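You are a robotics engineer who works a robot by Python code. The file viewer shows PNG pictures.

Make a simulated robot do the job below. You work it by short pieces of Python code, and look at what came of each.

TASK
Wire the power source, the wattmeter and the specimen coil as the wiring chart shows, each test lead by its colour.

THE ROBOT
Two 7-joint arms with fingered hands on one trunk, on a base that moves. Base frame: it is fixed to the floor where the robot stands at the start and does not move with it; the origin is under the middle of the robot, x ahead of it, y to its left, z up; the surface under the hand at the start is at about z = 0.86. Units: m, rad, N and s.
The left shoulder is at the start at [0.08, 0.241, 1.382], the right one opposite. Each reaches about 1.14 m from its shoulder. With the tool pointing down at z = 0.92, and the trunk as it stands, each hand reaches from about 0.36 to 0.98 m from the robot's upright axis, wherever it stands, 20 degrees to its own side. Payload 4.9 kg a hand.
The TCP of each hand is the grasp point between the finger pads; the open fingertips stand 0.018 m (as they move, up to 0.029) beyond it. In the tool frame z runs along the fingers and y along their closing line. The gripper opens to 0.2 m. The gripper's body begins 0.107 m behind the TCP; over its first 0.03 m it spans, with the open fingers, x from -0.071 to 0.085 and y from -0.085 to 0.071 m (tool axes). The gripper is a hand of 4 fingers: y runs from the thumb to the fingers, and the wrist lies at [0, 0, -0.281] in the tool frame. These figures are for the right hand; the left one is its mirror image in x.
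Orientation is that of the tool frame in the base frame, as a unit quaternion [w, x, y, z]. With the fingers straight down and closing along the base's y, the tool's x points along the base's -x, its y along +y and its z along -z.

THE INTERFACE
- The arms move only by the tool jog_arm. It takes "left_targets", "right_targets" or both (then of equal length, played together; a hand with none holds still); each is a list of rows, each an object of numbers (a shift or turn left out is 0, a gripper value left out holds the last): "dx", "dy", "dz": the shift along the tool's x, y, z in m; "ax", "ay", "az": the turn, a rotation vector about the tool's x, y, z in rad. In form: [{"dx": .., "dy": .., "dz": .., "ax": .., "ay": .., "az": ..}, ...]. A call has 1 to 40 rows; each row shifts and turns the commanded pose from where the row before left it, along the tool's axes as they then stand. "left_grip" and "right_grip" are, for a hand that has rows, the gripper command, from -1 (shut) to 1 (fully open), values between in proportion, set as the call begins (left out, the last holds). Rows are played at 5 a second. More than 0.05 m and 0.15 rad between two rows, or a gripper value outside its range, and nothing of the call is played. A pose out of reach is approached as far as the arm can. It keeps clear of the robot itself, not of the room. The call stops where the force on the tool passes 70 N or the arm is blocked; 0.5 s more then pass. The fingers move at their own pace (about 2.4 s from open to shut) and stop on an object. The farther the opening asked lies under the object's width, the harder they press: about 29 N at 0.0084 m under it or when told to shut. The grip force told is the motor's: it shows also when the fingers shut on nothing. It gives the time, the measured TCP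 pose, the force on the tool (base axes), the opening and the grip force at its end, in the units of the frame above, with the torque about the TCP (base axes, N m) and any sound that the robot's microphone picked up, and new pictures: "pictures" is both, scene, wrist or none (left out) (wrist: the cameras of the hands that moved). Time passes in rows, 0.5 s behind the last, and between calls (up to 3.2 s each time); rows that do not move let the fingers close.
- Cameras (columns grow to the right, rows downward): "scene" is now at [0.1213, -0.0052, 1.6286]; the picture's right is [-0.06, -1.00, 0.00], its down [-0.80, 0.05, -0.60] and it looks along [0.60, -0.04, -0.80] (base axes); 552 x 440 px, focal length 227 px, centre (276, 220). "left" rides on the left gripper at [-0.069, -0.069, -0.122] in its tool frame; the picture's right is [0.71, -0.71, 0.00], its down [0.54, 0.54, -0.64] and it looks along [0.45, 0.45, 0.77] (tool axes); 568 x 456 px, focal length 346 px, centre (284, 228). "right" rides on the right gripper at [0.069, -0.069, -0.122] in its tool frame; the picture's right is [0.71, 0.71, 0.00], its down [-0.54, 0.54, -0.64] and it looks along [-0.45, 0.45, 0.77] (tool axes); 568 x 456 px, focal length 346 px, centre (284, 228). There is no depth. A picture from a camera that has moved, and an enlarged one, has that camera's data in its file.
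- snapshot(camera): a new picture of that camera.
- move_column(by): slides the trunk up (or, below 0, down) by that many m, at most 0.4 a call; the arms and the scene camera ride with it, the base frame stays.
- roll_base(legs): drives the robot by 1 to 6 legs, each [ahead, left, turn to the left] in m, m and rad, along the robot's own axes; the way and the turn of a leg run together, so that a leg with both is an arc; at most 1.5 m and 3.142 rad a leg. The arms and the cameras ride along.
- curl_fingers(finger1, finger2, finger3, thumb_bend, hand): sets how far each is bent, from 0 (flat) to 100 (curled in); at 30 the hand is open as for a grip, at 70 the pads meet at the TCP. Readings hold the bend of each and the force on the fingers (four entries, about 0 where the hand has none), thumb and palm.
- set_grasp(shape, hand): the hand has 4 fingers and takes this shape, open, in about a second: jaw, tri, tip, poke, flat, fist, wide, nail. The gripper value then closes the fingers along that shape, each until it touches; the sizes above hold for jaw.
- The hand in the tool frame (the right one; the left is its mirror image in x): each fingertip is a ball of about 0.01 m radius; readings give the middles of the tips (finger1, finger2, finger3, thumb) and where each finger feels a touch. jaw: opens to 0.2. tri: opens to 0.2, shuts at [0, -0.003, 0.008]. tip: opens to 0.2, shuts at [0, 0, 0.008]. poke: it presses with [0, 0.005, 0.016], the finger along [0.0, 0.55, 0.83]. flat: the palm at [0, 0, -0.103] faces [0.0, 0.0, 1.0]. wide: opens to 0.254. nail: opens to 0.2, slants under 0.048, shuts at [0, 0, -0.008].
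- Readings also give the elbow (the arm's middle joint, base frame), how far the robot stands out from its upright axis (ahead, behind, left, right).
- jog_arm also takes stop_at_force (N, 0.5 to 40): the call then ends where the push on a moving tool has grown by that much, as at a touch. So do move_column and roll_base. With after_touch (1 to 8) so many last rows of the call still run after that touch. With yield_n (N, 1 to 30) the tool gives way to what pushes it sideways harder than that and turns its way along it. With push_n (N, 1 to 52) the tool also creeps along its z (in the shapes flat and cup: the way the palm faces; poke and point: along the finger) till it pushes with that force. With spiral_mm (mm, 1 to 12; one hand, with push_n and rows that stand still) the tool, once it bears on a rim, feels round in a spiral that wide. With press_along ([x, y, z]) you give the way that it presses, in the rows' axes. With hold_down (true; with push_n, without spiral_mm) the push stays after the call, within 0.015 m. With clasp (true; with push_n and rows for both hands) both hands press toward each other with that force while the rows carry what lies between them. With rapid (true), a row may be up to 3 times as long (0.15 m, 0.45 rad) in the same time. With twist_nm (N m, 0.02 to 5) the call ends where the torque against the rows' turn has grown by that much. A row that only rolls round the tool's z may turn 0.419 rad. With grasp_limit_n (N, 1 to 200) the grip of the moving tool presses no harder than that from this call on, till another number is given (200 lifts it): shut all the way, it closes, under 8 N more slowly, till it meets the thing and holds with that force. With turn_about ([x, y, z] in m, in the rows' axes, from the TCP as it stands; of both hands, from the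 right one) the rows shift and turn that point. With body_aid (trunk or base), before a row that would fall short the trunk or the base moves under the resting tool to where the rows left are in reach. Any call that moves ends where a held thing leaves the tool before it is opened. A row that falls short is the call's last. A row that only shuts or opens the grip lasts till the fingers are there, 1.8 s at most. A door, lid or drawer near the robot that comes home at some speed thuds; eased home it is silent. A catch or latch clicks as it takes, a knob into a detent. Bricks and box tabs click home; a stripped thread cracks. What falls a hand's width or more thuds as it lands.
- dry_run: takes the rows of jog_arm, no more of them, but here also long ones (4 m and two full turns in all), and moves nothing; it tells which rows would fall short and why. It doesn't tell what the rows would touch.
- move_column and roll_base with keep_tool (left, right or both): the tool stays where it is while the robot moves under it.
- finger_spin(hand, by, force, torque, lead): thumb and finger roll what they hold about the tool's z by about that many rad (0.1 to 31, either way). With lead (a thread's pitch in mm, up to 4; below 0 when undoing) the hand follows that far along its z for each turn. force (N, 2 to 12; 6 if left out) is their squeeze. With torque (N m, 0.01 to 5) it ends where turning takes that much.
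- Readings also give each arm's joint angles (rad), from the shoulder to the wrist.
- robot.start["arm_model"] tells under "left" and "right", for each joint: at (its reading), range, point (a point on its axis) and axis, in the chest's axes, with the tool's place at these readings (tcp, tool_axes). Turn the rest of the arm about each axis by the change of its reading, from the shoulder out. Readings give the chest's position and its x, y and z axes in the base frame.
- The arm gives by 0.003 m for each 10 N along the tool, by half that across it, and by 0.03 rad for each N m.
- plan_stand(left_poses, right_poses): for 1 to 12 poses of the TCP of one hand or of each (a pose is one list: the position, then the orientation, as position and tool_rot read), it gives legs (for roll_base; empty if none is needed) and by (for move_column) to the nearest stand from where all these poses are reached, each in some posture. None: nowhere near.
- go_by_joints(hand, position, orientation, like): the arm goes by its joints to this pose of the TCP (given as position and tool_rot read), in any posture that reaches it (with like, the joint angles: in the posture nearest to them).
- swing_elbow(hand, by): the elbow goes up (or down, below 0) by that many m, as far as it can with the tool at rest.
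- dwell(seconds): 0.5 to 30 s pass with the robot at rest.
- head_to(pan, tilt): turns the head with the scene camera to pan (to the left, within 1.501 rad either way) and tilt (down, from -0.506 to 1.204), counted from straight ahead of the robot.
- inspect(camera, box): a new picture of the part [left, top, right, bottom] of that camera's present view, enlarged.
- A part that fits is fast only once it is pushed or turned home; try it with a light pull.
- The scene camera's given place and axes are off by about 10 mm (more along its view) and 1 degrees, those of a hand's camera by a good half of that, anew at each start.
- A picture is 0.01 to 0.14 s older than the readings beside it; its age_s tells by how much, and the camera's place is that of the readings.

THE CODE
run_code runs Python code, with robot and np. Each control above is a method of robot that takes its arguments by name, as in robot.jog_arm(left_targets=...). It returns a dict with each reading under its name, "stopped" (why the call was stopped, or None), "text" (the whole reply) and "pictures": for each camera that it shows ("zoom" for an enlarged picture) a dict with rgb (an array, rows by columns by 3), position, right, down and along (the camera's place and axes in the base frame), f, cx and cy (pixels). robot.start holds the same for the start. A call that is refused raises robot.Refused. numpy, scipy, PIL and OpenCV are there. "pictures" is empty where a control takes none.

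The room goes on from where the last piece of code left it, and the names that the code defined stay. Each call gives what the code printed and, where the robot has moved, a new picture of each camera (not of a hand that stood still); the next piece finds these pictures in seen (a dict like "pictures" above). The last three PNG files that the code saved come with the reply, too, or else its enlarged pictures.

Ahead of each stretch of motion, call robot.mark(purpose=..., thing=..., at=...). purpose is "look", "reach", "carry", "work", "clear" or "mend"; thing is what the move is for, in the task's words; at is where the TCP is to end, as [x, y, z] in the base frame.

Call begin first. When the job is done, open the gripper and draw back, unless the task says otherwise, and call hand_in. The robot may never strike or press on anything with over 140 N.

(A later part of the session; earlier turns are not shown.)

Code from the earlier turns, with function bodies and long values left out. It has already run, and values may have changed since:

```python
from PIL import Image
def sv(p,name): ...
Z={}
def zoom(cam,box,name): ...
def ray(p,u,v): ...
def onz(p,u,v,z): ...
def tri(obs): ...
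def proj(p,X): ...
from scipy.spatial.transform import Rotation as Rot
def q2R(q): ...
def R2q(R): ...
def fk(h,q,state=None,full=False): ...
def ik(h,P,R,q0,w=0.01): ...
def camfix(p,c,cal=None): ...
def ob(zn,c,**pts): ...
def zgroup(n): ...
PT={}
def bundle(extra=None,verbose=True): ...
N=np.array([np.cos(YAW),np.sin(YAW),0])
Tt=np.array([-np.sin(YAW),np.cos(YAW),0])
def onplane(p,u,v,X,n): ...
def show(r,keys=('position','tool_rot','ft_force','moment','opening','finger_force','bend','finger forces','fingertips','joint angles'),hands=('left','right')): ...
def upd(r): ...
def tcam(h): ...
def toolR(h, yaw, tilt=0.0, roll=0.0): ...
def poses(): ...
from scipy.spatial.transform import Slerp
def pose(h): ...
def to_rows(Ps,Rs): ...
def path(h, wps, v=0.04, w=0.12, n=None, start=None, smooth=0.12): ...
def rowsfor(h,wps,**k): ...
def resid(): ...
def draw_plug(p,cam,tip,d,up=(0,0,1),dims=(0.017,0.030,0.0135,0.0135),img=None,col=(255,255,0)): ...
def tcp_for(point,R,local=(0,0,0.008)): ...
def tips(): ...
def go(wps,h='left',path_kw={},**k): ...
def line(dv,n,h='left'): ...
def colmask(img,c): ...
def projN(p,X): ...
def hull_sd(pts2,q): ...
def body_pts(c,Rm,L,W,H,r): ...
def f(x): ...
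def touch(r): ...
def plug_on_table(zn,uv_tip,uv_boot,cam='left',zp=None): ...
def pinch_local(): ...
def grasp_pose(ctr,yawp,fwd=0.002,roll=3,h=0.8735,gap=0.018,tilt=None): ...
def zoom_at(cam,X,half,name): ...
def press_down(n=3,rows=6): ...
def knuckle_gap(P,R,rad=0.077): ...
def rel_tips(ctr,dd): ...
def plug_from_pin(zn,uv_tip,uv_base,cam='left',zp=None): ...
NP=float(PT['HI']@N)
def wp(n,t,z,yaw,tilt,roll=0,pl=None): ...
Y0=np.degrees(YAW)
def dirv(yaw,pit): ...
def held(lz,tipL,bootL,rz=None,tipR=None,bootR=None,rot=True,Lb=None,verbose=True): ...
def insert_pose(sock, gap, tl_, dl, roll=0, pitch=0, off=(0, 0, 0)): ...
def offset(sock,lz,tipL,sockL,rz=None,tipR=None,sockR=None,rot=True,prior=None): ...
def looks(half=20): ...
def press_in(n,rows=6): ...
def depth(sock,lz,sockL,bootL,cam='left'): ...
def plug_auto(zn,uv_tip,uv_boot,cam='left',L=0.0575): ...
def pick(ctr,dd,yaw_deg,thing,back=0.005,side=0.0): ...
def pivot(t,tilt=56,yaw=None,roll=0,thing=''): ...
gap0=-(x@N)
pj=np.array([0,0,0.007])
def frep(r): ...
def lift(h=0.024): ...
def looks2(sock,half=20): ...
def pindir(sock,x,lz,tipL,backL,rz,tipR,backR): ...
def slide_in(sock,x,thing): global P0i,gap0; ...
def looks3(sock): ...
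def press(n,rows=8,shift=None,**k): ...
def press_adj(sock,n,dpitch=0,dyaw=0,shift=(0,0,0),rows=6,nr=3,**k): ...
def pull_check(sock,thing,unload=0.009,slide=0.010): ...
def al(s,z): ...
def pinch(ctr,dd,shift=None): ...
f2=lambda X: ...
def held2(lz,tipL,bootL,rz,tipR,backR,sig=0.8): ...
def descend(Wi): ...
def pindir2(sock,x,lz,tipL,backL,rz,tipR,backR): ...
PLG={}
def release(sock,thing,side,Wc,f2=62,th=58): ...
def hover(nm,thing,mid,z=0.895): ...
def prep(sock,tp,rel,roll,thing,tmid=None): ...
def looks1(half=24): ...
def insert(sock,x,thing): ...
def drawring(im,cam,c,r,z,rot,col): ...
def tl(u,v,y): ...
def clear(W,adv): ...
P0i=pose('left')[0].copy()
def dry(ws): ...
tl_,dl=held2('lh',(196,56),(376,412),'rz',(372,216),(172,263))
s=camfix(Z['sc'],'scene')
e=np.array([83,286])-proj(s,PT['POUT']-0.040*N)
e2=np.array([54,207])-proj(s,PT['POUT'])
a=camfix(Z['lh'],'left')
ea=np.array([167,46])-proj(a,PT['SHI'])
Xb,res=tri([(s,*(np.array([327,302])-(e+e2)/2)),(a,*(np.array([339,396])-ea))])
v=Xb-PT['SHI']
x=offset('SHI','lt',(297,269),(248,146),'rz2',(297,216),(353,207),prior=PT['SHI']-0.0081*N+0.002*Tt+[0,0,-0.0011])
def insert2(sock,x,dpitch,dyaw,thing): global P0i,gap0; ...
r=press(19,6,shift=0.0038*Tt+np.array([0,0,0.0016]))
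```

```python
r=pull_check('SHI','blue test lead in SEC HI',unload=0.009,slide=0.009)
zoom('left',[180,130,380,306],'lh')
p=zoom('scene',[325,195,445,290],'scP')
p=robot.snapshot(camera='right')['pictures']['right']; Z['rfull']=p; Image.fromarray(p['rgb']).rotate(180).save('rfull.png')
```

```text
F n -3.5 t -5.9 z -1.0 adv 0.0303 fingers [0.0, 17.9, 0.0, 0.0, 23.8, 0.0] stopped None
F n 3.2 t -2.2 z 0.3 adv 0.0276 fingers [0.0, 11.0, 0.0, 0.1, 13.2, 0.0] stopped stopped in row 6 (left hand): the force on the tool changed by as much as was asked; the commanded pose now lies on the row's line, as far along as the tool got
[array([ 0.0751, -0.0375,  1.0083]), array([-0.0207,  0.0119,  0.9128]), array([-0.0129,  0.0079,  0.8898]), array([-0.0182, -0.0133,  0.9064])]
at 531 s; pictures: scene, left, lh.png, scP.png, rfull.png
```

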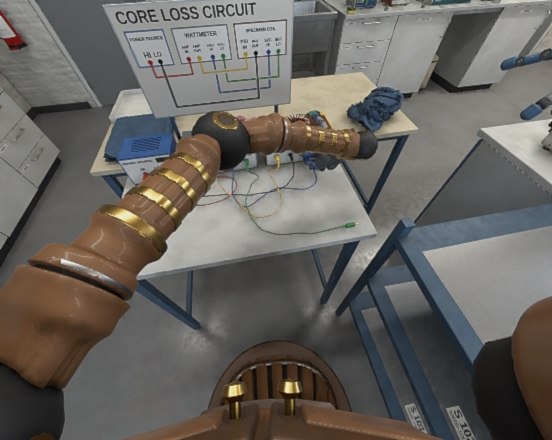

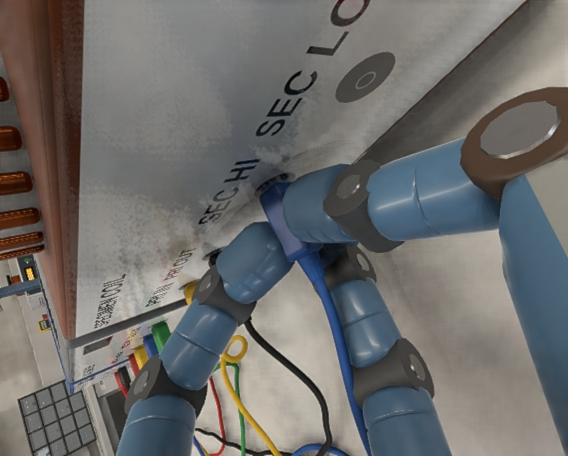

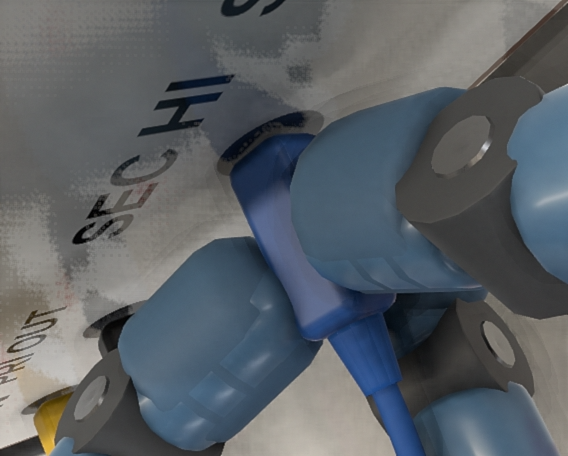

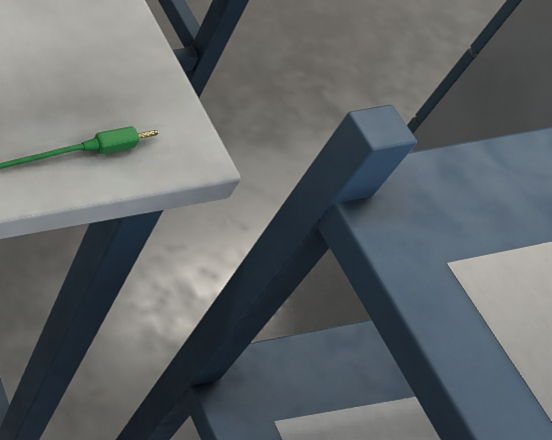

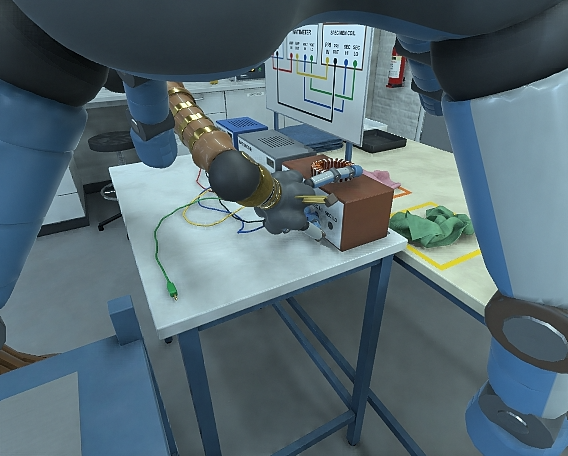

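```python
p=zoom('right',[567-175,455-350,567-95,455-280],'post'); Image.fromarray(p['rgb']).rotate(180).save('post.png')
PLG['greenR']=plug_on_table('scP',(159,132),(83,146),'scene')
```

```text
plug [ 0.5277 -0.375   0.8667] yaw -81.4 len 0.0567 n,t 0.4711 -0.4441
at 531 s; pictures: post.png
```

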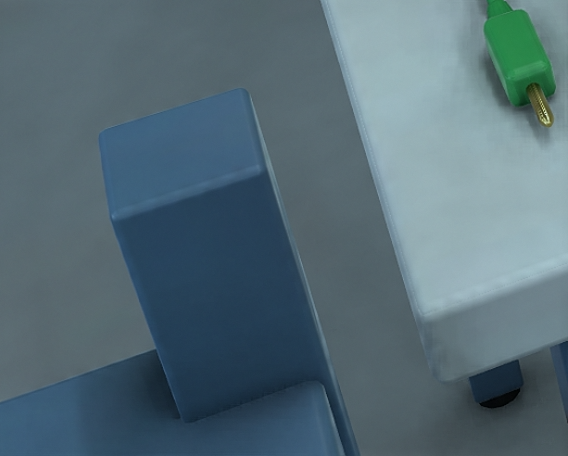

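```python
s=camfix(Z['scP'],'scene'); b=camfix(Z['post'],'right'); CP=[]
for a_,b_ in [((349,111),(245,88)),((393,104),(265,170)),((417,142),(111,221)),((372,150),(99,132))]:
    X,res=tri([(s,*a_),(b,567-b_[0],455-b_[1])]); CP.append(X); print(X,res)
print('green tip',tri([(s,159,132),(b,567-548,455-126)]))
c,d,y=PLG['greenR']
for yaw in (-81,-95,-105):
    q=c-0.005*d; P,R=wp(q@N,q@Tt,0.870,yaw,0)
    print(yaw,{k:np.round(P+R@np.array(v),3) for k,v in dict(cam=(-.069,-.069,-.122),camback=(-.069-.009,-.069-.009,-.122-.015),fpip=(-.098,0,-.058),thpip=(0,-.085,-.05)).items()})
```

```text
[ 0.4775 -0.4819  0.959 ] [0.0001, 0.0001]
[ 0.4813 -0.5104  0.959 ] [0.0003, 0.0003]
[ 0.4526 -0.5136  0.9585] [0.0001, 0.0001]
[ 0.4488 -0.4848  0.9587] [0.0001, 0.0001]
green tip (array([ 0.533 , -0.4071,  0.866 ]), [0.0, 0.0])
-81 {'cam': array([ 0.47 , -0.449,  0.984]), 'camback': array([ 0.462, -0.459,  1.   ]), 'fpip': array([ 0.542, -0.467,  0.921]), 'thpip': array([ 0.443, -0.383,  0.913])}
-95 {'cam': array([ 0.452, -0.433,  0.984]), 'camback': array([ 0.442, -0.441,  1.   ]), 'fpip': array([ 0.518, -0.468,  0.921]), 'thpip': array([ 0.442, -0.363,  0.913])}
-105 {'cam': array([ 0.442, -0.419,  0.984]), 'camback': array([ 0.431, -0.425,  1.   ]), 'fpip': array([ 0.502, -0.465,  0.921]), 'thpip': array([ 0.445, -0.348,  0.913])}
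at 531 s; pictures: none, as the robot has not moved
```

```python
r=release('SHI','blue test lead in SEC HI',-1,wp(0.66,-0.44,0.995,-22,28,6,pl=pj))
r=hover('greenR','green test lead (second plug)',[wp(0.53,-0.44,0.975,-66,7)])
```

```text
F n -1.4 t 0.1 z -1.1 adv 0.0281 fingers [0.0, 0.0, 1.2, 0.0, 0.6, 0.0] stopped None
[6.0, 69.0, 70.0, 59.0]
rows 13 stopped None err [-0.0009  0.0013 -0.0003] [0.001 0.002 0.007] F [0.2, -0.4, -0.3]
F n 0.1 t -0.4 z -0.3 adv -0.1213 fingers [0.1, 0.0, 0.0, 0.0, 0.0, 0.0] stopped None
[6.0, 67.0, 70.0, 57.0]
rows 13 stopped None err [0.0003 0.0018 0.001 ] [-0.003 -0.003 -0.009] F [-0.1, -0.2, 1.4]
t 538.3 stopped None
  left position [0.5273, -0.3683, 0.8885]
  left bend [0.0, 71.0, 0.0, 60.0]
  left opening 0.0236
  left joint angles [-0.096, 1.548, -1.693, 1.574, -1.602, 1.445, -1.326]
at 538 s; pictures: scene, left, lp.png
```

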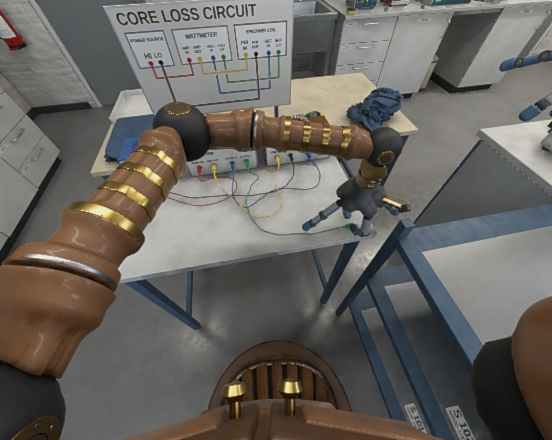

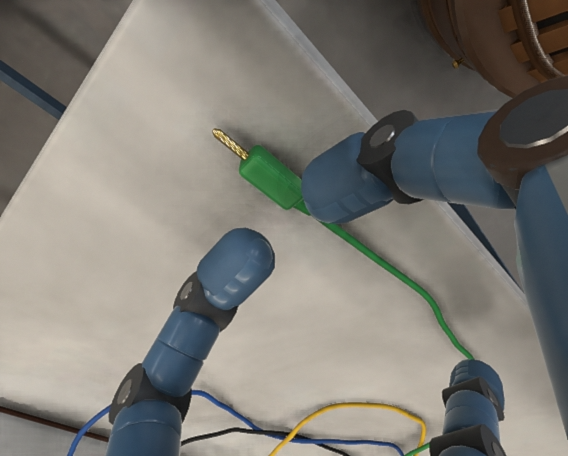

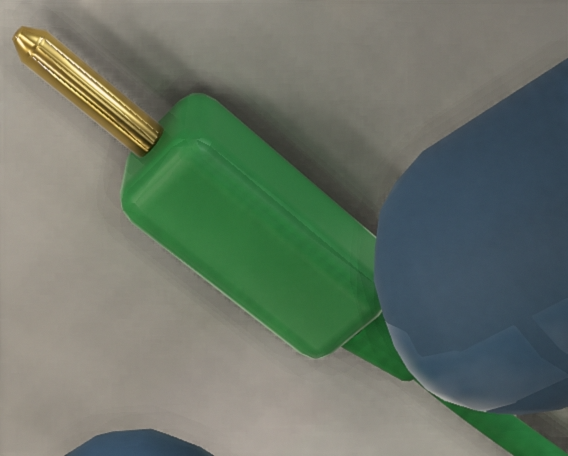

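```python
c1,d1,y1=plug_from_pin('lp',(17,32),(149,140),zp=0.869); c2,d2,y2=plug_auto('lp',(17,32),(420,368)); c0=PLG['greenR'][0]; print(c2-c0,c1-c0)
if np.linalg.norm((c2-c0)[:2])<0.007:
    cc=c2.copy(); cc[:2]=(c2[:2]*2+c1[:2]+c0[:2])/4; cc[2]=min(c2[2],0.869); dd=d2
    r=pick(cc,dd,np.degrees(y2),'green test lead (second plug)')
    zoom('left',[190,130,370,290],'lh')
```

```text
plug [ 0.5291 -0.3767  0.869 ] yaw -81.3 pin 0.0164
plug [ 0.5298 -0.3763  0.8683] yaw -81.9 len 0.0575 n,t 0.4729 -0.4456
[ 0.002  -0.0013  0.0016] [ 0.0014 -0.0017  0.0023]
rows 6 stopped None err [ 0.001  -0.0004  0.0012] [ 0.001  0.002 -0.001] F [-0.6, -0.7, 0.1]
[array([-0.0046,  0.023 ,  0.8758]), array([-0.0042, -0.0209,  0.875 ])]
press [-0.6, 0.2, 1.1] [0.5286, -0.3726, 0.8617] [0.0, 0.5, 0.0, 0.1, 1.0, 0.0]
t 542.7 stopped None
  left position [0.5283, -0.3722, 0.8615]
  left ft_force [0.0, 2.3, 3.3]
  left bend [21.0, 74.0, 0.0, 63.0]
  left finger forces [0.0, 3.4, 0.0, 0.0, 3.5, 0.0]
  left fingertips [[-0.1225, 0.0, 0.0029], [0.0003, 0.0141, -0.0092], [0.1397, -0.0002, -0.0082], [0.0, -0.0141, -0.0088]]
  left finger_force 5.6
  left opening 0.0118
['left_touch: [-, [0.0009, 0.007, -0.0093], -, [0.0002, -0.0073, -0.0095]]']
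[array([-0.0041,  0.0139,  0.8707]), array([-0.0038, -0.0143,  0.8703])]
at 543 s; pictures: scene, left, lh.png
```

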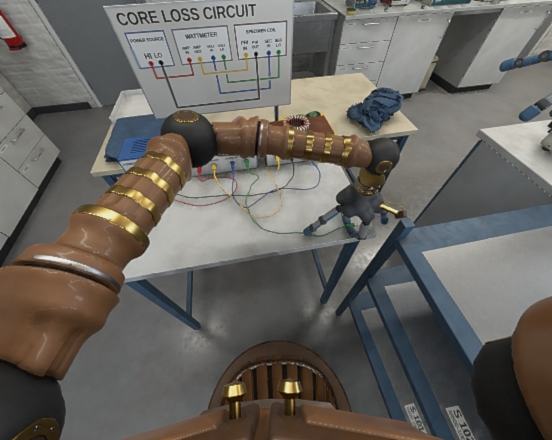

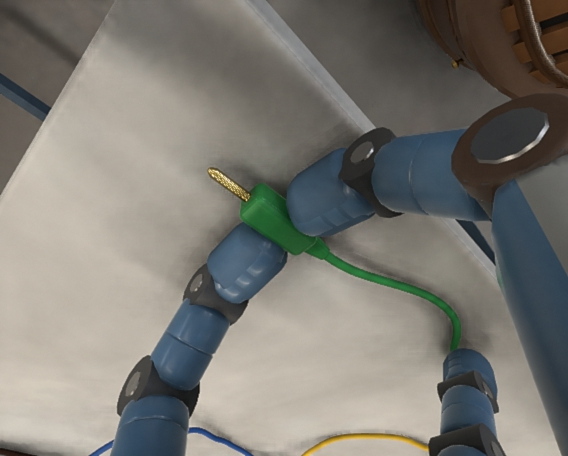

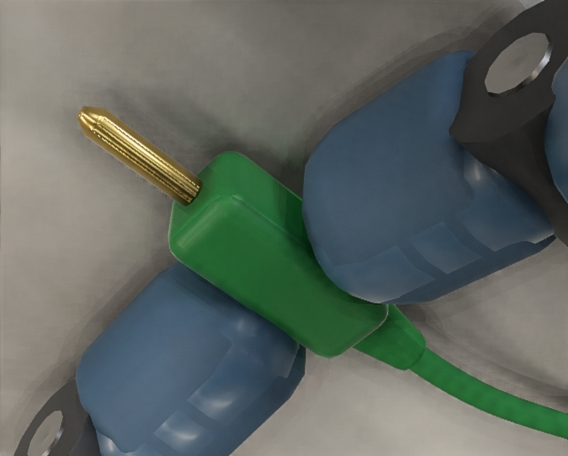

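```python
tp=-0.466
We=wp(NP+0.011,tp,1.012,Y0,56)
robot.mark(purpose='carry',thing='green test lead (second plug) to coil SEC LO',at=list(map(float,We[0])))
r=lift()
if r['left_opening']>0.004 and r['left_finger forces'][1]>1.5:
    r=go([wp(0.54,-0.425,0.975,-62,12),wp(0.745,-0.44,1.028,-20,40),We],path_kw=dict(v=0.024))
    show(r,hands=['left'],keys=['position','ft_force','finger forces','opening'])
zoom('left',[190,130,370,290],'lh')
p=zoom_at('right',0.75*N-0.44*Tt+[0,0,0.93],120,'rz'); Image.fromarray(p['rgb']).rotate(180).save('rz.png')
```

```text
lift [0.1, 3.2, 0.1, 0.1, 3.3, 0.1] 0.0118 0.02820443227579667
rows 21 stopped None err [0.0007 0.0004 0.0016] [-0.002 -0.001  0.002] F [0.0, 0.0, 0.2]
t 548.5 stopped None
  left position [0.8915, -0.3464, 1.0094]
  left ft_force [0.0, 0.0, 0.2]
  left finger forces [0.1, 3.3, 0.0, 0.1, 3.3, 0.0]
  left opening 0.0118
at 549 s; pictures: scene, left, lh.png, rz.png
```

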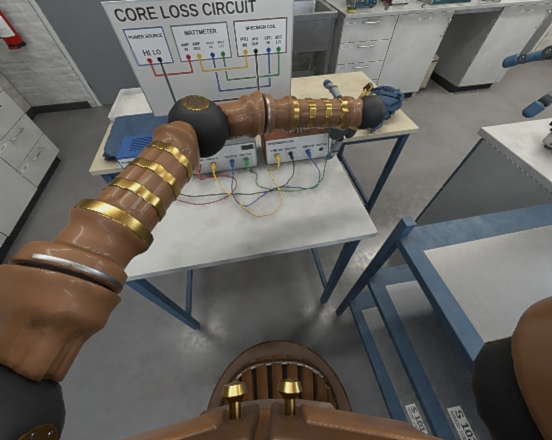

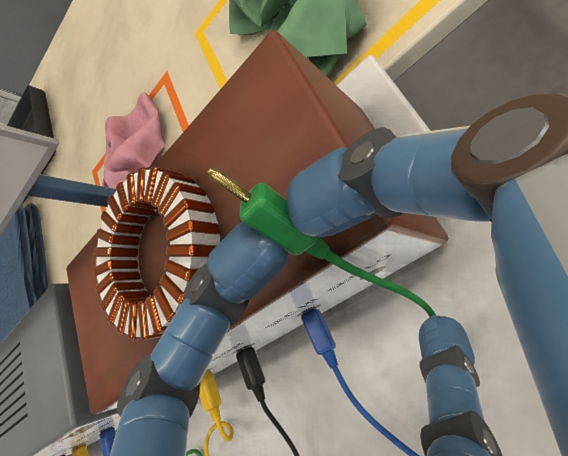

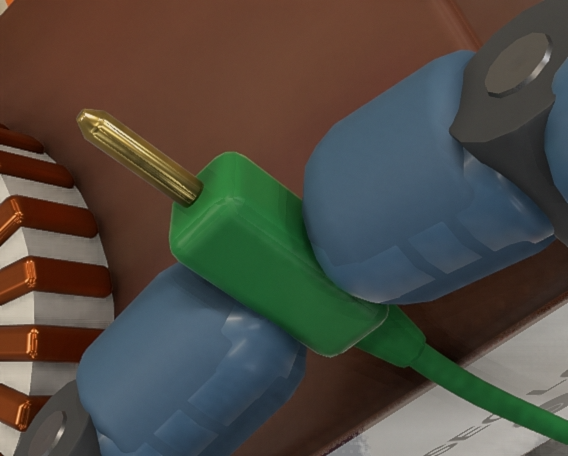

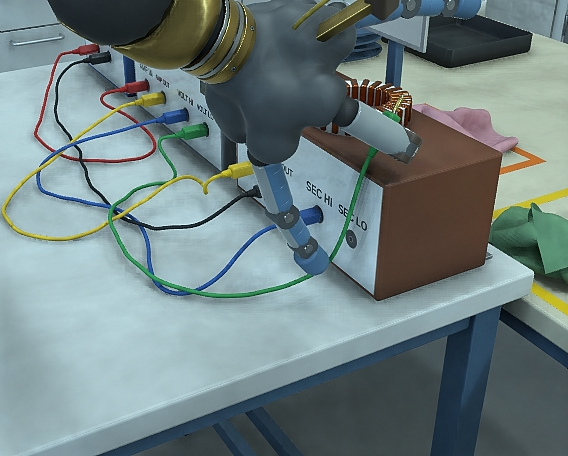

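```python
r=pivot(tp,56,thing='green test lead (second plug)')
looks1(40)
```

```text
rows 12 stopped stopped in row 12 (left hand): the force on the tool changed by as much as was asked; the commanded pose now lies on the row's line, as far along as the tool got err [-0.0018 -0.0002  0.0045] [-0.001 -0.001 -0.   ] F [0.7, -0.8, 1.6]
t 551.7 stopped stopped in row 12 (left hand): the force on the tool changed by as much as was asked; the commanded pose now lies on the row's line, as far along as the tool got
  left position [0.9098, -0.3441, 0.9843]
  left ft_force [0.7, -0.8, 1.6]
  left bend [22.0, 74.0, 23.0, 63.0]
  left finger forces [0.1, 2.6, 0.0, 0.1, 3.6, 0.0]
  left fingertips [[-0.1219, -0.0003, 0.004], [0.0003, 0.0138, -0.0104], [0.1215, 0.0006, 0.0043], [-0.0004, -0.0142, -0.0102]]
  left finger_force 4.7
  left opening 0.0117
['left_touch: [-, [0.0005, 0.0067, -0.01], -, [0.0008, -0.0077, -0.0072]]']
[array([ 0.9805, -0.3345,  1.0832]), array([ 0.8992, -0.3316,  0.9898]), array([ 0.8461, -0.3524,  0.8811]), array([ 0.9036, -0.3593,  0.9903])]
at 552 s; pictures: scene, left, lh.png, rz.png
```

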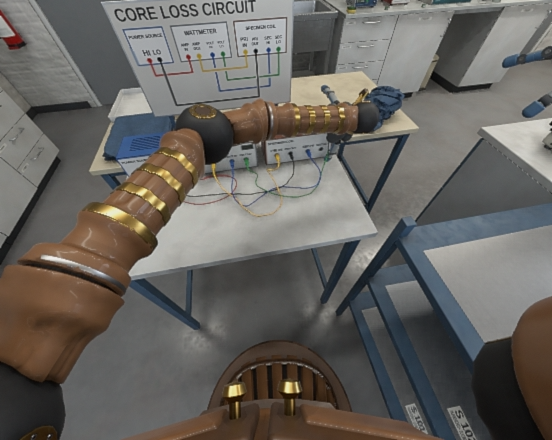

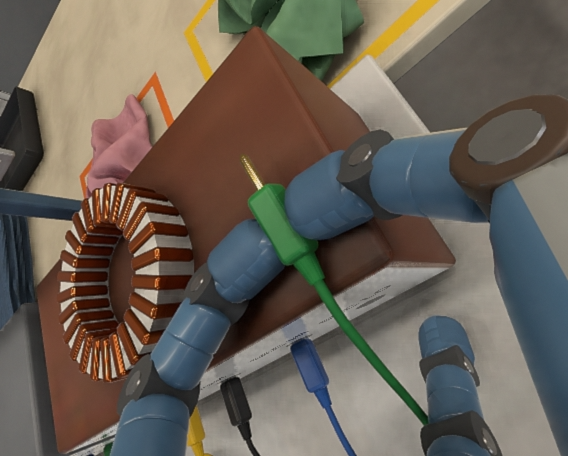

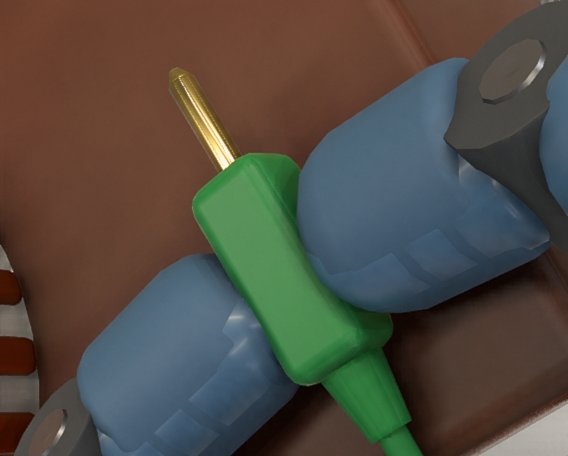

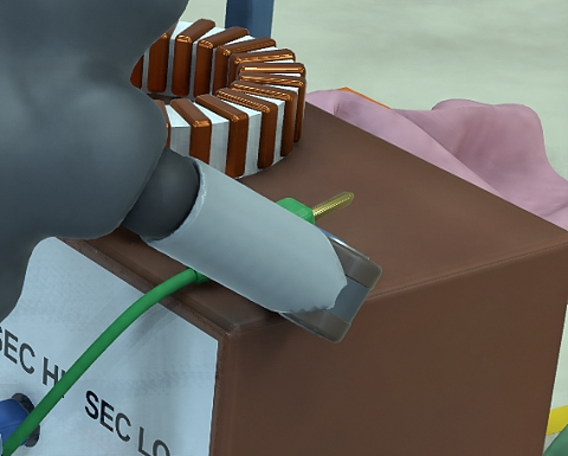

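```python
tl_,dl=held2('lh',(175,70),(391,432),'rz',(354,195),(197,276))
rel=np.degrees(np.arctan2(dl[2],-dl[0]))
r=prep('SLO',tp,rel,0,'green test lead (second plug) to coil SEC LO',tmid=-0.452); looks1(36)
```

```text
tip [ 0.9353 -0.3422  0.9971] yaw 4.9 pitch 16.4 | pinch behind tip 0.0347 off [-0.0008 -0.0004  0.0028] | rel 39.6 res [-0.2 -0.1  0.3  0.2  0.3  1.   0.4]
rows 9 stopped None err [-0.0021  0.0007 -0.0018] [ 0.006 -0.001  0.003] F [0.0, -0.3, -0.3]
[0.1, 16.2, 0.1, 0.1, 16.2, 0.0] 0.0083 0.02672713976466619
[11.0, 74.0, 40.0, 63.0] [0.1, 16.2, 0.2, 0.0, 16.3, 0.0]
rows 8 stopped None err [0.0007 0.0008 0.0009] [-0.001 -0.008 -0.004] F [0.1, -0.1, -0.3]
[10.0, 74.0, 52.0, 63.0] [0.0, 16.2, 0.0, 0.1, 16.3, 0.0]
t 557.8 stopped None
  left position [0.8182, -0.3368, 0.9629]
  left ft_force [0.0, -0.8, -0.8]
  left bend [10.0, 73.0, 61.0, 63.0]
  left finger forces [0.0, 17.7, 0.1, 0.0, 17.6, 0.1]
  left fingertips [[-0.1392, 0.0003, -0.0099], [0.0002, 0.0144, -0.0075], [0.0272, 0.0007, 0.0139], [0.0003, -0.0103, -0.0097]]
  left finger_force 18.0
['left_touch: [-, [0.0002, 0.0092, -0.0083], -, [0.0002, -0.0046, -0.0088]]']
[array([ 0.9174, -0.3232,  1.0601]), array([ 0.8114, -0.3232,  0.9685]), array([ 0.8064, -0.3377,  0.9347]), array([ 0.8131, -0.3479,  0.9701])]
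at 558 s; pictures: scene, left, lh.png, rz.png
```

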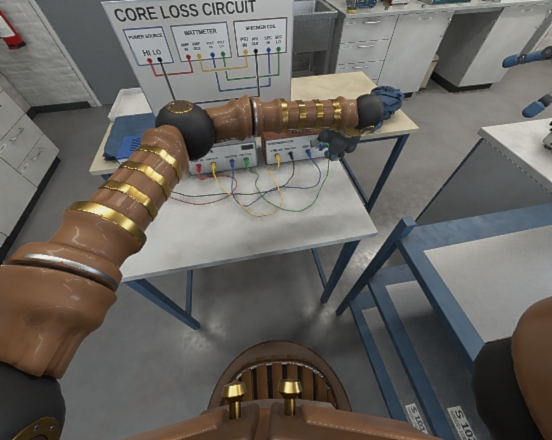

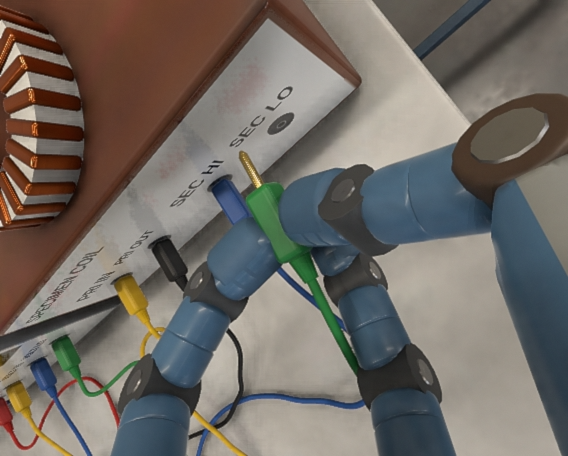

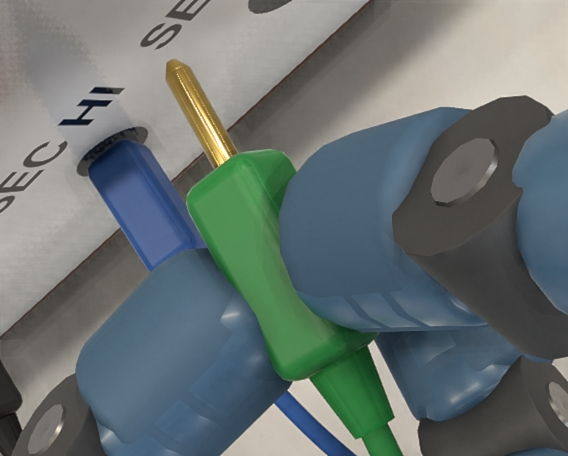

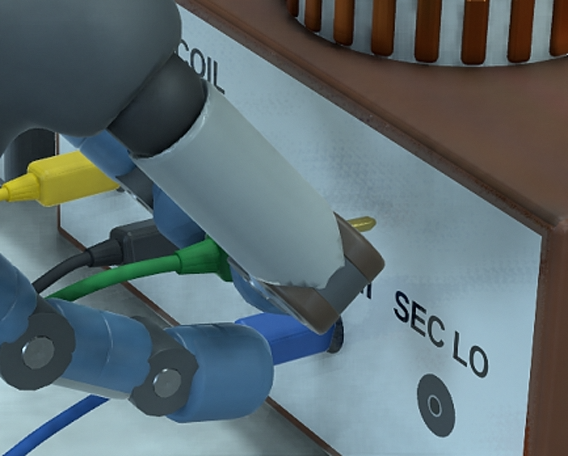

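```python
tl_,dl=held2('lh',(174,61),(373,430),'rz',(375,222),(179,261))
Wi=insert_pose('SLO',0.007,tl_,dl,14,pitch=0.8,off=np.array([0,0,0.0015])-0.001*Tt)
print(np.degrees(Rot.from_matrix(Wi[1]@pose('left')[1].T).as_rotvec()),knuckle_gap(*Wi)); clear(Wi,0.028)
robot.mark(purpose='carry',thing='green test lead (second plug) to coil SEC LO',at=list(map(float,Wi[0])))
r=descend(Wi); looks2('SLO',26)
p=zoom_at('scene',(PT['SLO']+PT['SHI'])/2-0.03*N,24,'sc')
```

```text
tip [ 0.8486 -0.3361  0.9672] yaw 1.2 pitch 1.5 | pinch behind tip 0.0362 off [-0.0001  0.0013  0.0031] | rel 38.6 res [ 0.   0.2 -0.4 -0.1 -1.2  1.1 -0.2]
[13.7652  1.8001  6.9215] 0.04838719165350215
  ftip [ 0.0908 -0.4588  0.9978] r from toroid 0.105
  fdip [ 0.0657 -0.4623  1.0002] r from toroid 0.105
  fpip [ 0.0264 -0.4682  1.0053] r from toroid 0.118
  rtip [-0.0143 -0.4438  0.8874] 
  rpip [-0.0875 -0.4542  0.8945] 
  f2tip [-0.0167 -0.4352  0.9101] 
  f2dip [-0.0241 -0.4059  0.9221] 
  thtip [-0.0159 -0.4591  0.9066] 
  thpip [-0.0325 -0.5315  0.919 ] 
rows 9 stopped None err [-0.0012 -0.0007 -0.0003] [-0.005  0.009  0.003] F [-0.3, 0.3, -1.2]
[10.0, 73.0, 63.0, 63.0]
[10.0, 73.0, 69.0, 63.0]
rows 6 stopped None err [-0.0003 -0.0011  0.0005] [0.002 0.001 0.002] F [0.0, 0.4, 0.8]
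t 562.4 stopped None
  left position [0.8325, -0.3367, 0.9021]
  left ft_force [0.0, 0.4, 0.8]
  left bend [10.0, 73.0, 69.0, 63.0]
  left finger forces [0.1, 17.6, 0.0, 0.0, 17.5, 0.1]
  left fingertips [[-0.1392, 0.0003, -0.0099], [-0.0007, 0.0142, -0.0073], [0.0114, -0.0005, 0.0079], [0.0003, -0.0103, -0.0097]]
  left finger_force 17.5
['left_touch: [-, [0.0004, 0.0095, -0.0079], -, [-0.0001, -0.0037, -0.0097]]']
[array([ 0.9339, -0.3343,  0.998 ]), array([ 0.8252, -0.3258,  0.9113]), array([ 0.8285, -0.3349,  0.8889]), array([ 0.8291, -0.3497,  0.9065])]
at 564 s; pictures: scene, left, rz.png, lt.png, sc.png
```

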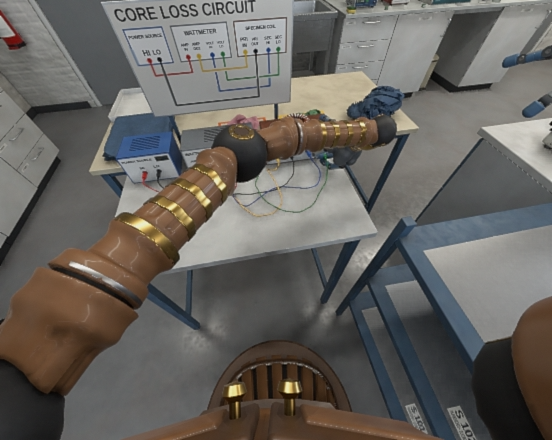

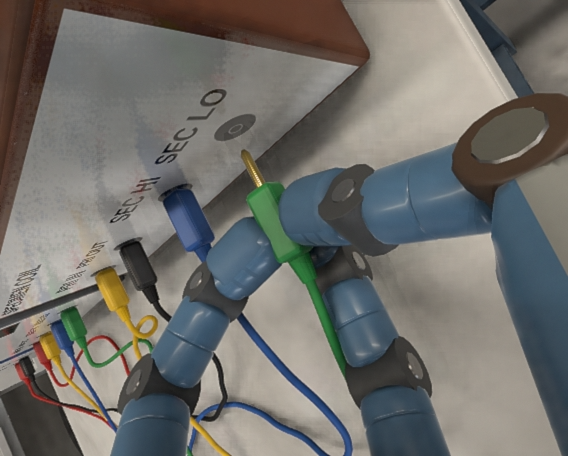

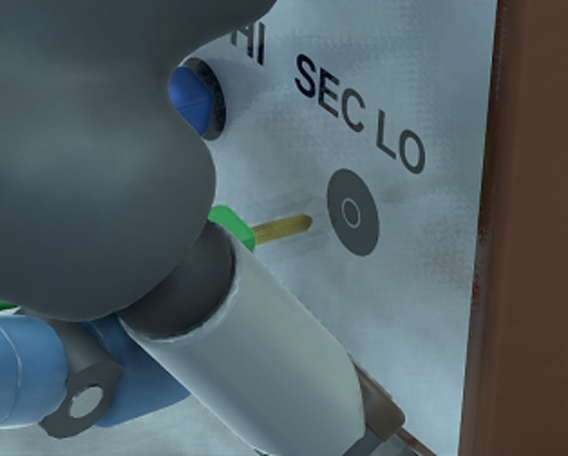

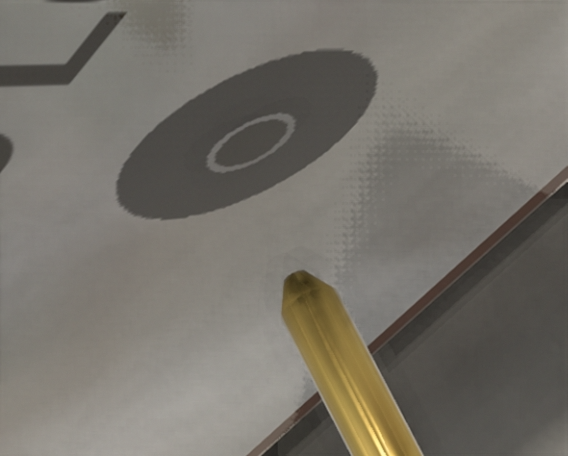

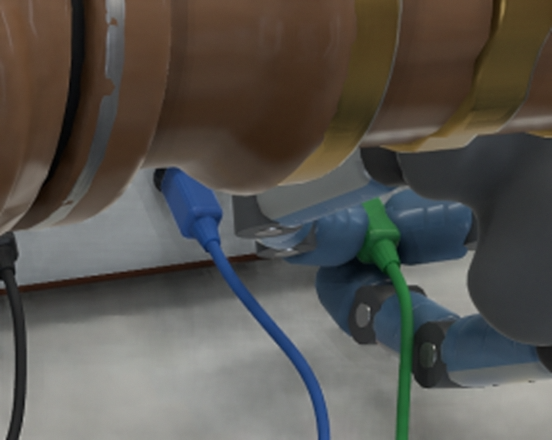

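```python
print(Z.keys())
print(pose('left'), tl_, dl)
from PIL import Image
for k in ['lt','rz','sc']:
    Image.fromarray(Z[k]['rgb']).save(f'/tmp/{k}.png')
```

```text
dict_keys(['sL', 'sR', 'chartL', 'lP', 'rP', 'rS', 'b', 'c', 's1', 's2', 's3', 'l1', 'r1', 'r2', 'a', 'h', 'r0', 'r1b', 'r81', 'r100', 'f100', 'rightside', 'cart', 'chart', 'r2a', 'r2b', 'l2a', 'l2b', 'r2c', 'chart2', 'thumb', 'f23', 'l3', 'l3a', 'l3b', 's4', 'l4a', 'l4b', 'l5a', 'r5', 's5', 'l6a', 'l7a', 'l8a', 'l9a', 'l10', 'l11', 'l12', 'l13', 'r13', 'rz', 'sz', 'l14', 'l15', 'l9b', 'ch3', 'ch4', 'lh', 'lh0', 'sk', 'lt', 's6', 'r6', 'l16', 'sc', 'before', 'after', 'hi', 'lp', 'rz2', 'scR', 'scL', 'lh2', 'tor', 'torL', 'ff', 'scP', 'rfull', 'post'])
(array([ 0.8325, -0.3367,  0.9021]), array([[-0.7705, -0.2464,  0.5879],
       [-0.0393,  0.9389,  0.342 ],
       [-0.6362,  0.2404, -0.7331]])) [-0.0259 -0.0033  0.0162] [-0.7768 -0.11    0.62  ]
at 564 s; pictures: lt.png, rz.png, sc.png
```

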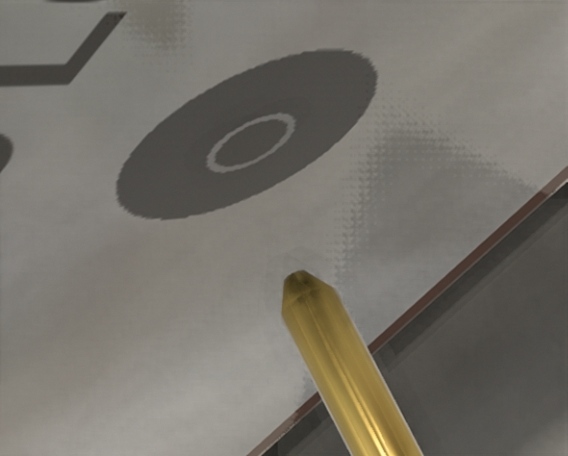

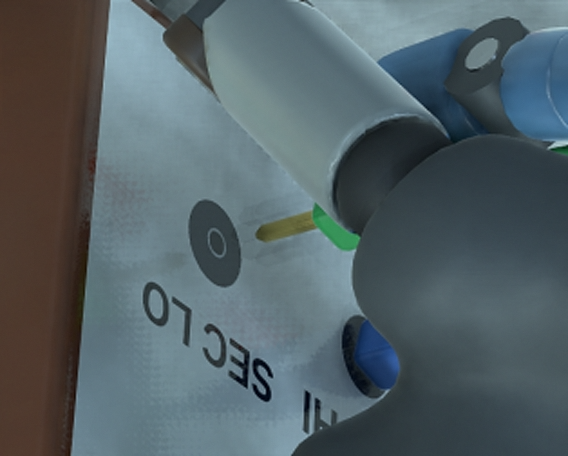

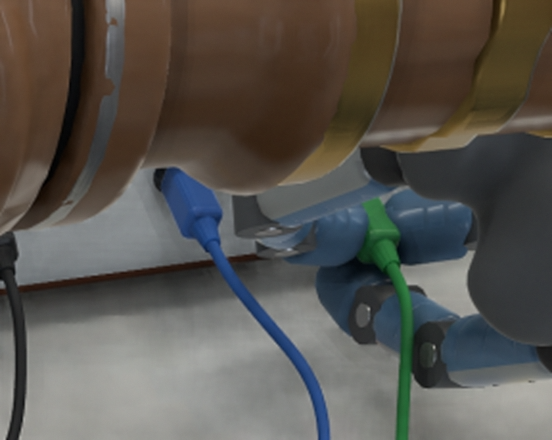

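```python
P,R=pose('left'); prior=P+R@tl_+(-0.0015*N+0.0016*Tt-0.0006*np.array([0,0,1.]))
print('prior',(prior-PT['SLO'])@N,(prior-PT['SLO'])@Tt,(prior-PT['SLO'])[2])
x0=offset('SLO','lt',(298,274),(251,143),'rz',(312,219),(351,213))
x=offset('SLO','lt',(298,274),(251,143),'rz',(312,219),(351,213),prior=prior)
d=R@dl; print('pin dir n,t,z',d@N,d@Tt,d[2])
print([np.round([(t-PT['SLO'])@N,(t-PT['SLO'])@Tt,t[2]],4) for t in tips()])
a=camfix(Z['lt'],'left')
print('proj of -N line from tip',proj(a,PT['SLO']+x)-proj(a,PT['SLO'])+np.array([251,143]),proj(a,PT['SLO']+x-0.008*N)-proj(a,PT['SLO'])+np.array([251,143]))
b=camfix(Z['rz'],'right')
print(proj(b,PT['SLO']+x)-proj(b,PT['SLO'])+np.array([217,243]),proj(b,PT['SLO']+x-0.018*N)-proj(b,PT['SLO'])+np.array([217,243]))
print((a['position']-PT['SLO'])@N,(a['position']-PT['SLO'])@Tt,(a['position']-PT['SLO'])[2])
print((b['position']-PT['SLO'])@N,(b['position']-PT['SLO'])@Tt,(b['position']-PT['SLO'])[2])
```

```text
prior -0.008903091552394108 -0.00042919776757258446 0.0013359650428586
socket seen at [ 0.0007 -0.0051  0.0045] px err [ -6.8 -43.6]
tip - socket: n -0.0091  t 0.0008  z 0.0009 res [ 0.1 -0.1  0.3  0.2]
socket seen at [ 0.0007 -0.0051  0.0045] px err [ -6.8 -43.6]
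tip - socket: n -0.0092  t 0.0005  z 0.0013 res [ 0.2 -0.1  0.1  0.4 -0.3  0.6 -0. ]
pin dir n,t,z 0.9999107313554848 0.0017384033966170978 0.013247915827365985
[array([ 0.0629, -0.0129,  0.998 ]), array([-0.0435,  0.0104,  0.9113]), array([-0.0416,  0.001 ,  0.8889]), array([-0.043 , -0.0137,  0.9065])]
proj of -N line from tip [298.6126 273.5869] [356.2047 383.1436]
[256.2604 237.8544] [331.962  214.8205]
-0.052269970527580104 -0.09008467481360537 0.10067919629182931
-0.3936448723415489 -0.5258015228238823 0.37913077531322525
at 564 s; pictures: none, as the robot has not moved
```

```python
thing='green test lead plug (into SEC LO)'
r=insert('SLO',x,thing)
print(r['left_bend'], r.get('left_finger_forces'), r.get('sound'))
zoom('left',[240,168,305,220],'lt')
```

```text
gap0 0.0092
F n -8.0 t 0.8 z 1.1 adv 0.0218 fingers [0.1, 19.9, 0.1, 0.0, 18.4, 0.0] stopped None
['left_touch: [-, [0.0001, 0.0088, -0.0078], -, [0.0003, -0.0042, -0.0097]]']
F n -17.5 t 1.6 z 0.8 adv 0.0306 fingers [0.0, 23.0, 0.0, 0.1, 20.0, 0.1] stopped None
  mean n -14.7 t 1.6 z 0.5 moment [0.0, -0.15, -0.05]
['left_touch: [-, [0.0037, 0.0093, -0.009], -, [0.0015, -0.0045, -0.0106]]']
beyond first touch 0.0214
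[10.0, 73.0, 70.0, 63.0] None None
at 568 s; pictures: scene, left, rz.png, lh.png, lt.png
```

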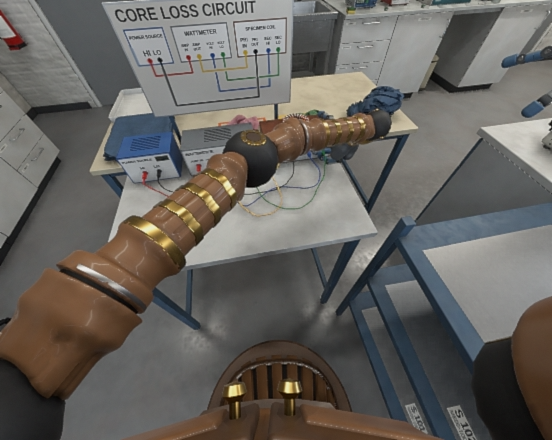

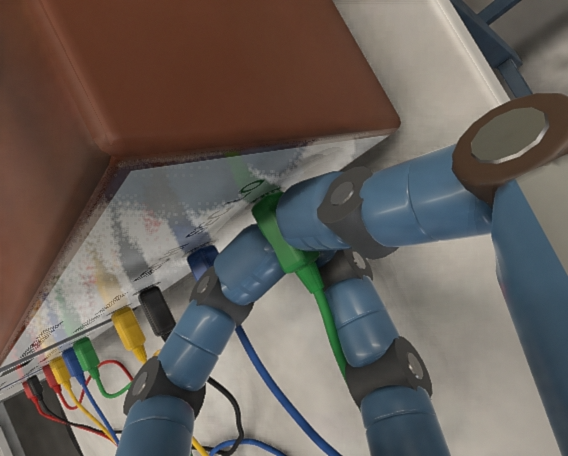

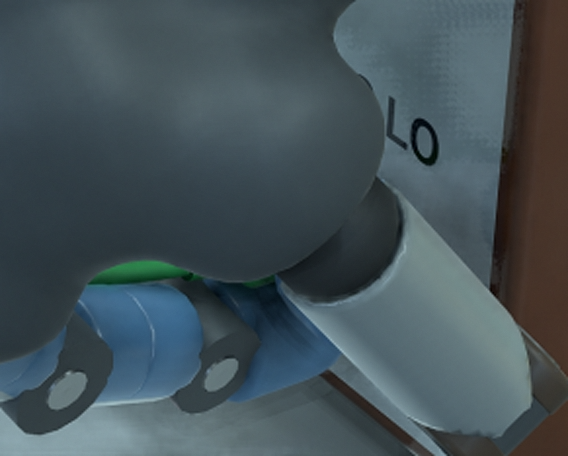

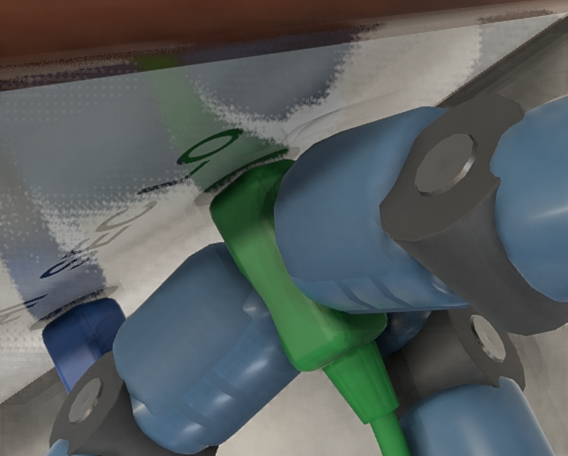

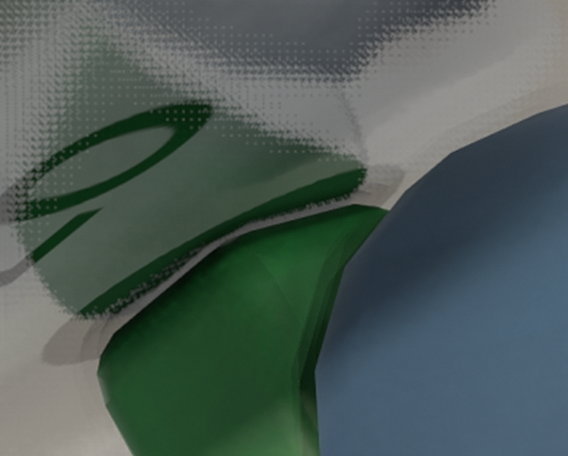

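```python
r=pull_check('SLO',thing)
print(r['left_bend'])
zoom('left',[180,130,380,306],'lh')
zoom('left',[225,150,290,202],'lt')
```

```text
F n -2.4 t -1.3 z 0.6 adv 0.0286 fingers [0.1, 19.4, 0.1, 0.0, 20.1, 0.1] stopped None
F n 1.2 t -1.2 z -0.4 adv 0.0253 fingers [0.1, 5.3, 0.2, 0.0, 5.7, 0.0] stopped stopped in row 6 (left hand): the force on the tool changed by as much as was asked; the commanded pose now lies on the row's line, as far along as the tool got
[array([ 0.088 , -0.0128,  0.9964]), array([-0.0176,  0.0126,  0.9077]), array([-0.0146,  0.0021,  0.8873]), array([-0.0168, -0.0129,  0.9043])]
[10.0, 73.0, 70.0, 62.0]
at 571 s; pictures: scene, left, lh.png, lt.png
```

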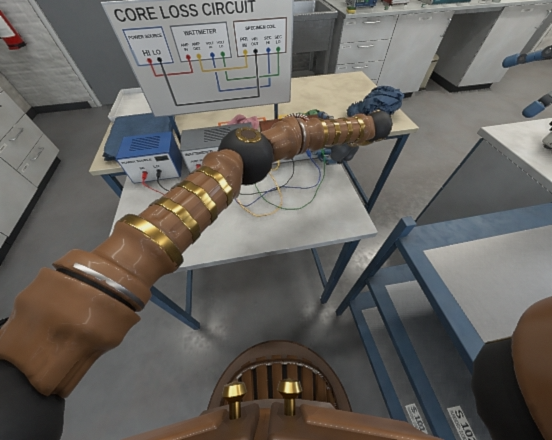

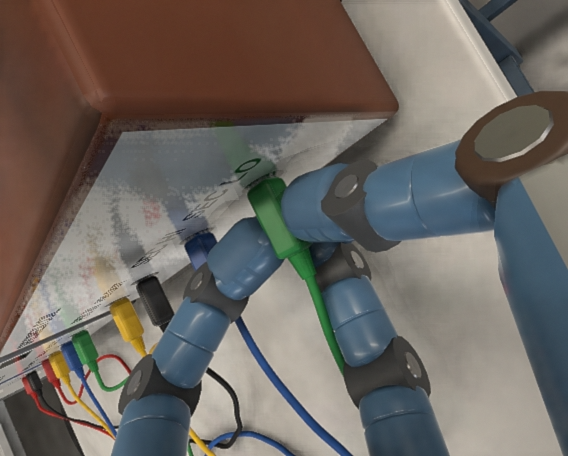

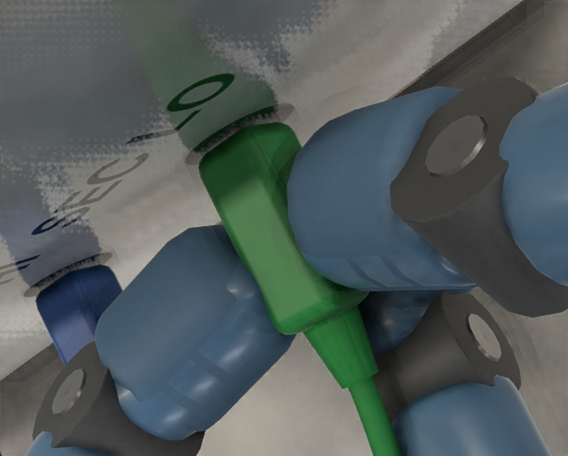

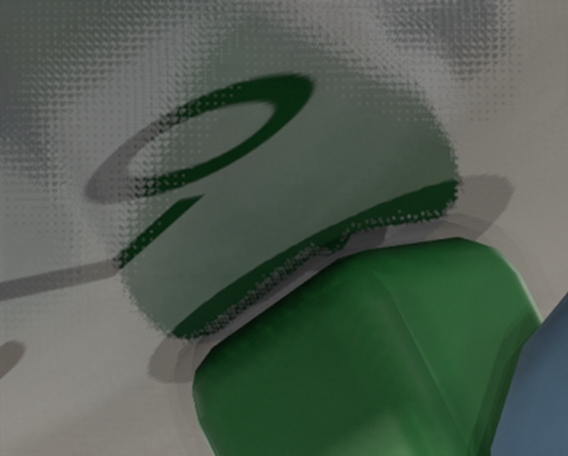

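```python
print(r['text'])
zoom('left',[170,215,235,267],'lh2')
zoom('left',[235,158,285,198],'lt')
```

```text
time_s: 570.8
left_position: [0.8575, -0.3326, 0.9003]
left_tool_rot: [0.331, -0.076, 0.927, 0.159]
left_ft_force: [1.3, -1.0, -0.4]
left_moment: [-0.01, 0.01, -0.02]
left_opening: 0.1244
left_finger_force: 5.5
left_shape: fingers
left_bend: [10.0, 73.0, 70.0, 62.0]
left_finger forces: [0.1, 5.3, 0.2, 0.0, 5.7, 0.0]
left_fingertips: [[-0.1392, 0.0003, -0.0099], [0.0001, 0.0152, -0.0052], [0.0101, -0.0002, 0.0089], [-0.0001, -0.0103, -0.0088]]
left_touch: [-, [-0.0005, 0.0086, -0.008], -, [-0.0002, -0.0052, -0.0077]]
left_joint angles: [-0.384, 1.487, -1.763, 0.752, -2.239, 1.491, -0.162]
left_elbow: [0.4765, -0.0764, 1.1853]
right_position: [0.6004, -0.7719, 1.1921]
right_tool_rot: [0.09, -0.208, 0.963, 0.145]
right_ft_force: [0.7, -1.3, -0.1]
right_moment: [-0.04, 0.04, 0.01]
right_opening: 0.1999
right_finger_force: 0.0
right_shape: nail
right_bend: [0.0, 30.0, 0.0, 30.0]
right_finger forces: [0.0, 0.0, 0.0, 0.2, 0.1, 0.0]
right_fingertips: [[0.1467, -0.0002, -0.0127], [0.0004, 0.1094, 0.0084], [-0.1463, 0.0001, -0.0134], [0.0, -0.1099, 0.008]]
right_joint angles: [1.436, 1.752, -1.272, 1.306, 2.011, -1.794, -1.995]
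right_elbow: [0.178, -0.7827, 1.3254]
left joints allow a turn about the tool's z of: [2.793, -3.316]
trunk travel left (down, up): [-0.249, 0.591]
robot x, y, heading: [0.0003, -0.1102, -0.003]
stands out: [0.973, 0.3, 0.337, 0.82]
chest position: [0.0068, -0.1151, 1.2306]
chest axes: [[1.0, -0.0009, -0.0045], [0.0009, 1.0, 0.0041], [0.0045, -0.0041, 1.0]]
head pan, tilt: [-0.063, 0.927]
stopped in row 6 (left hand): the force on the tool changed by as much as was asked; the commanded pose now lies on the row's line, as far along as the tool got
at 571 s; pictures: lh2.png, lt.png
```

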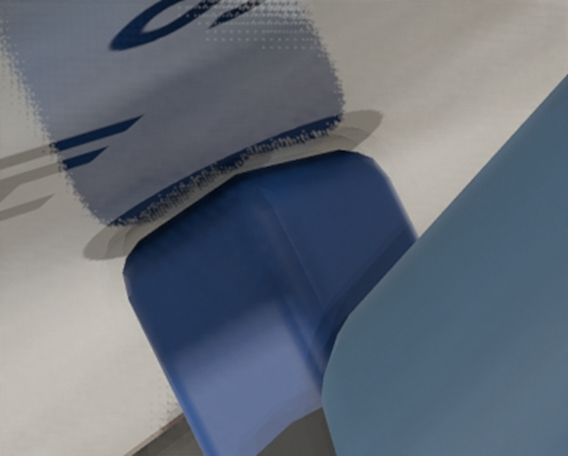

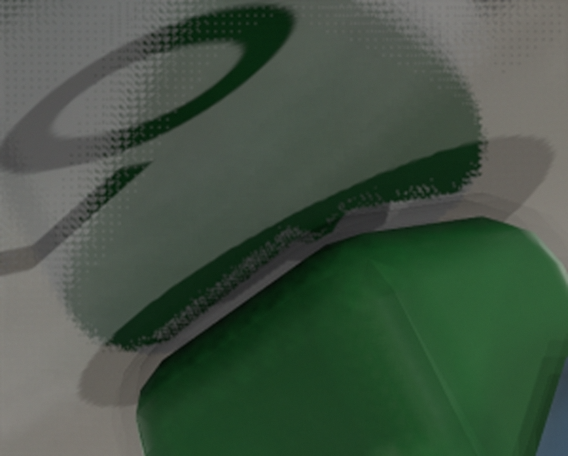

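```python
Wc=wp(0.68,-0.465,1.0,0,30,7,pl=pj)
dry([Wc])
r=release('SLO','green test lead',-1,Wc)
print(pose('left')[0],[np.round(t,3) for t in tips()])
```

```text
every row is in reach | left fingertips at the last pose, as now bent (base frame): [[0.848, -0.378, 1.084], [0.73, -0.354, 1.013], [0.729, -0.366, 0.993], [0.729, -0.38, 1.013]]
F n -1.7 t 0.1 z -0.5 adv 0.0249 fingers [0.0, 0.0, 0.0, 0.1, 1.5, 0.0] stopped None
[10.0, 70.0, 70.0, 59.0]
rows 12 stopped None err [-0.     -0.0013 -0.0017] [ 0.002 -0.001  0.002] F [-0.1, 0.3, 0.0]
F n -0.1 t 0.3 z 0.0 adv -0.1020 fingers [0.0, 0.0, 0.0, 0.0, 0.1, 0.0] stopped None
[10.0, 65.0, 70.0, 57.0]
[ 0.734  -0.3691  1.0043] [array([ 0.85 , -0.378,  1.082]), array([ 0.736, -0.344,  1.004]), array([ 0.73 , -0.367,  0.993]), array([ 0.738, -0.41 ,  0.993])]
at 575 s; pictures: scene, left
```

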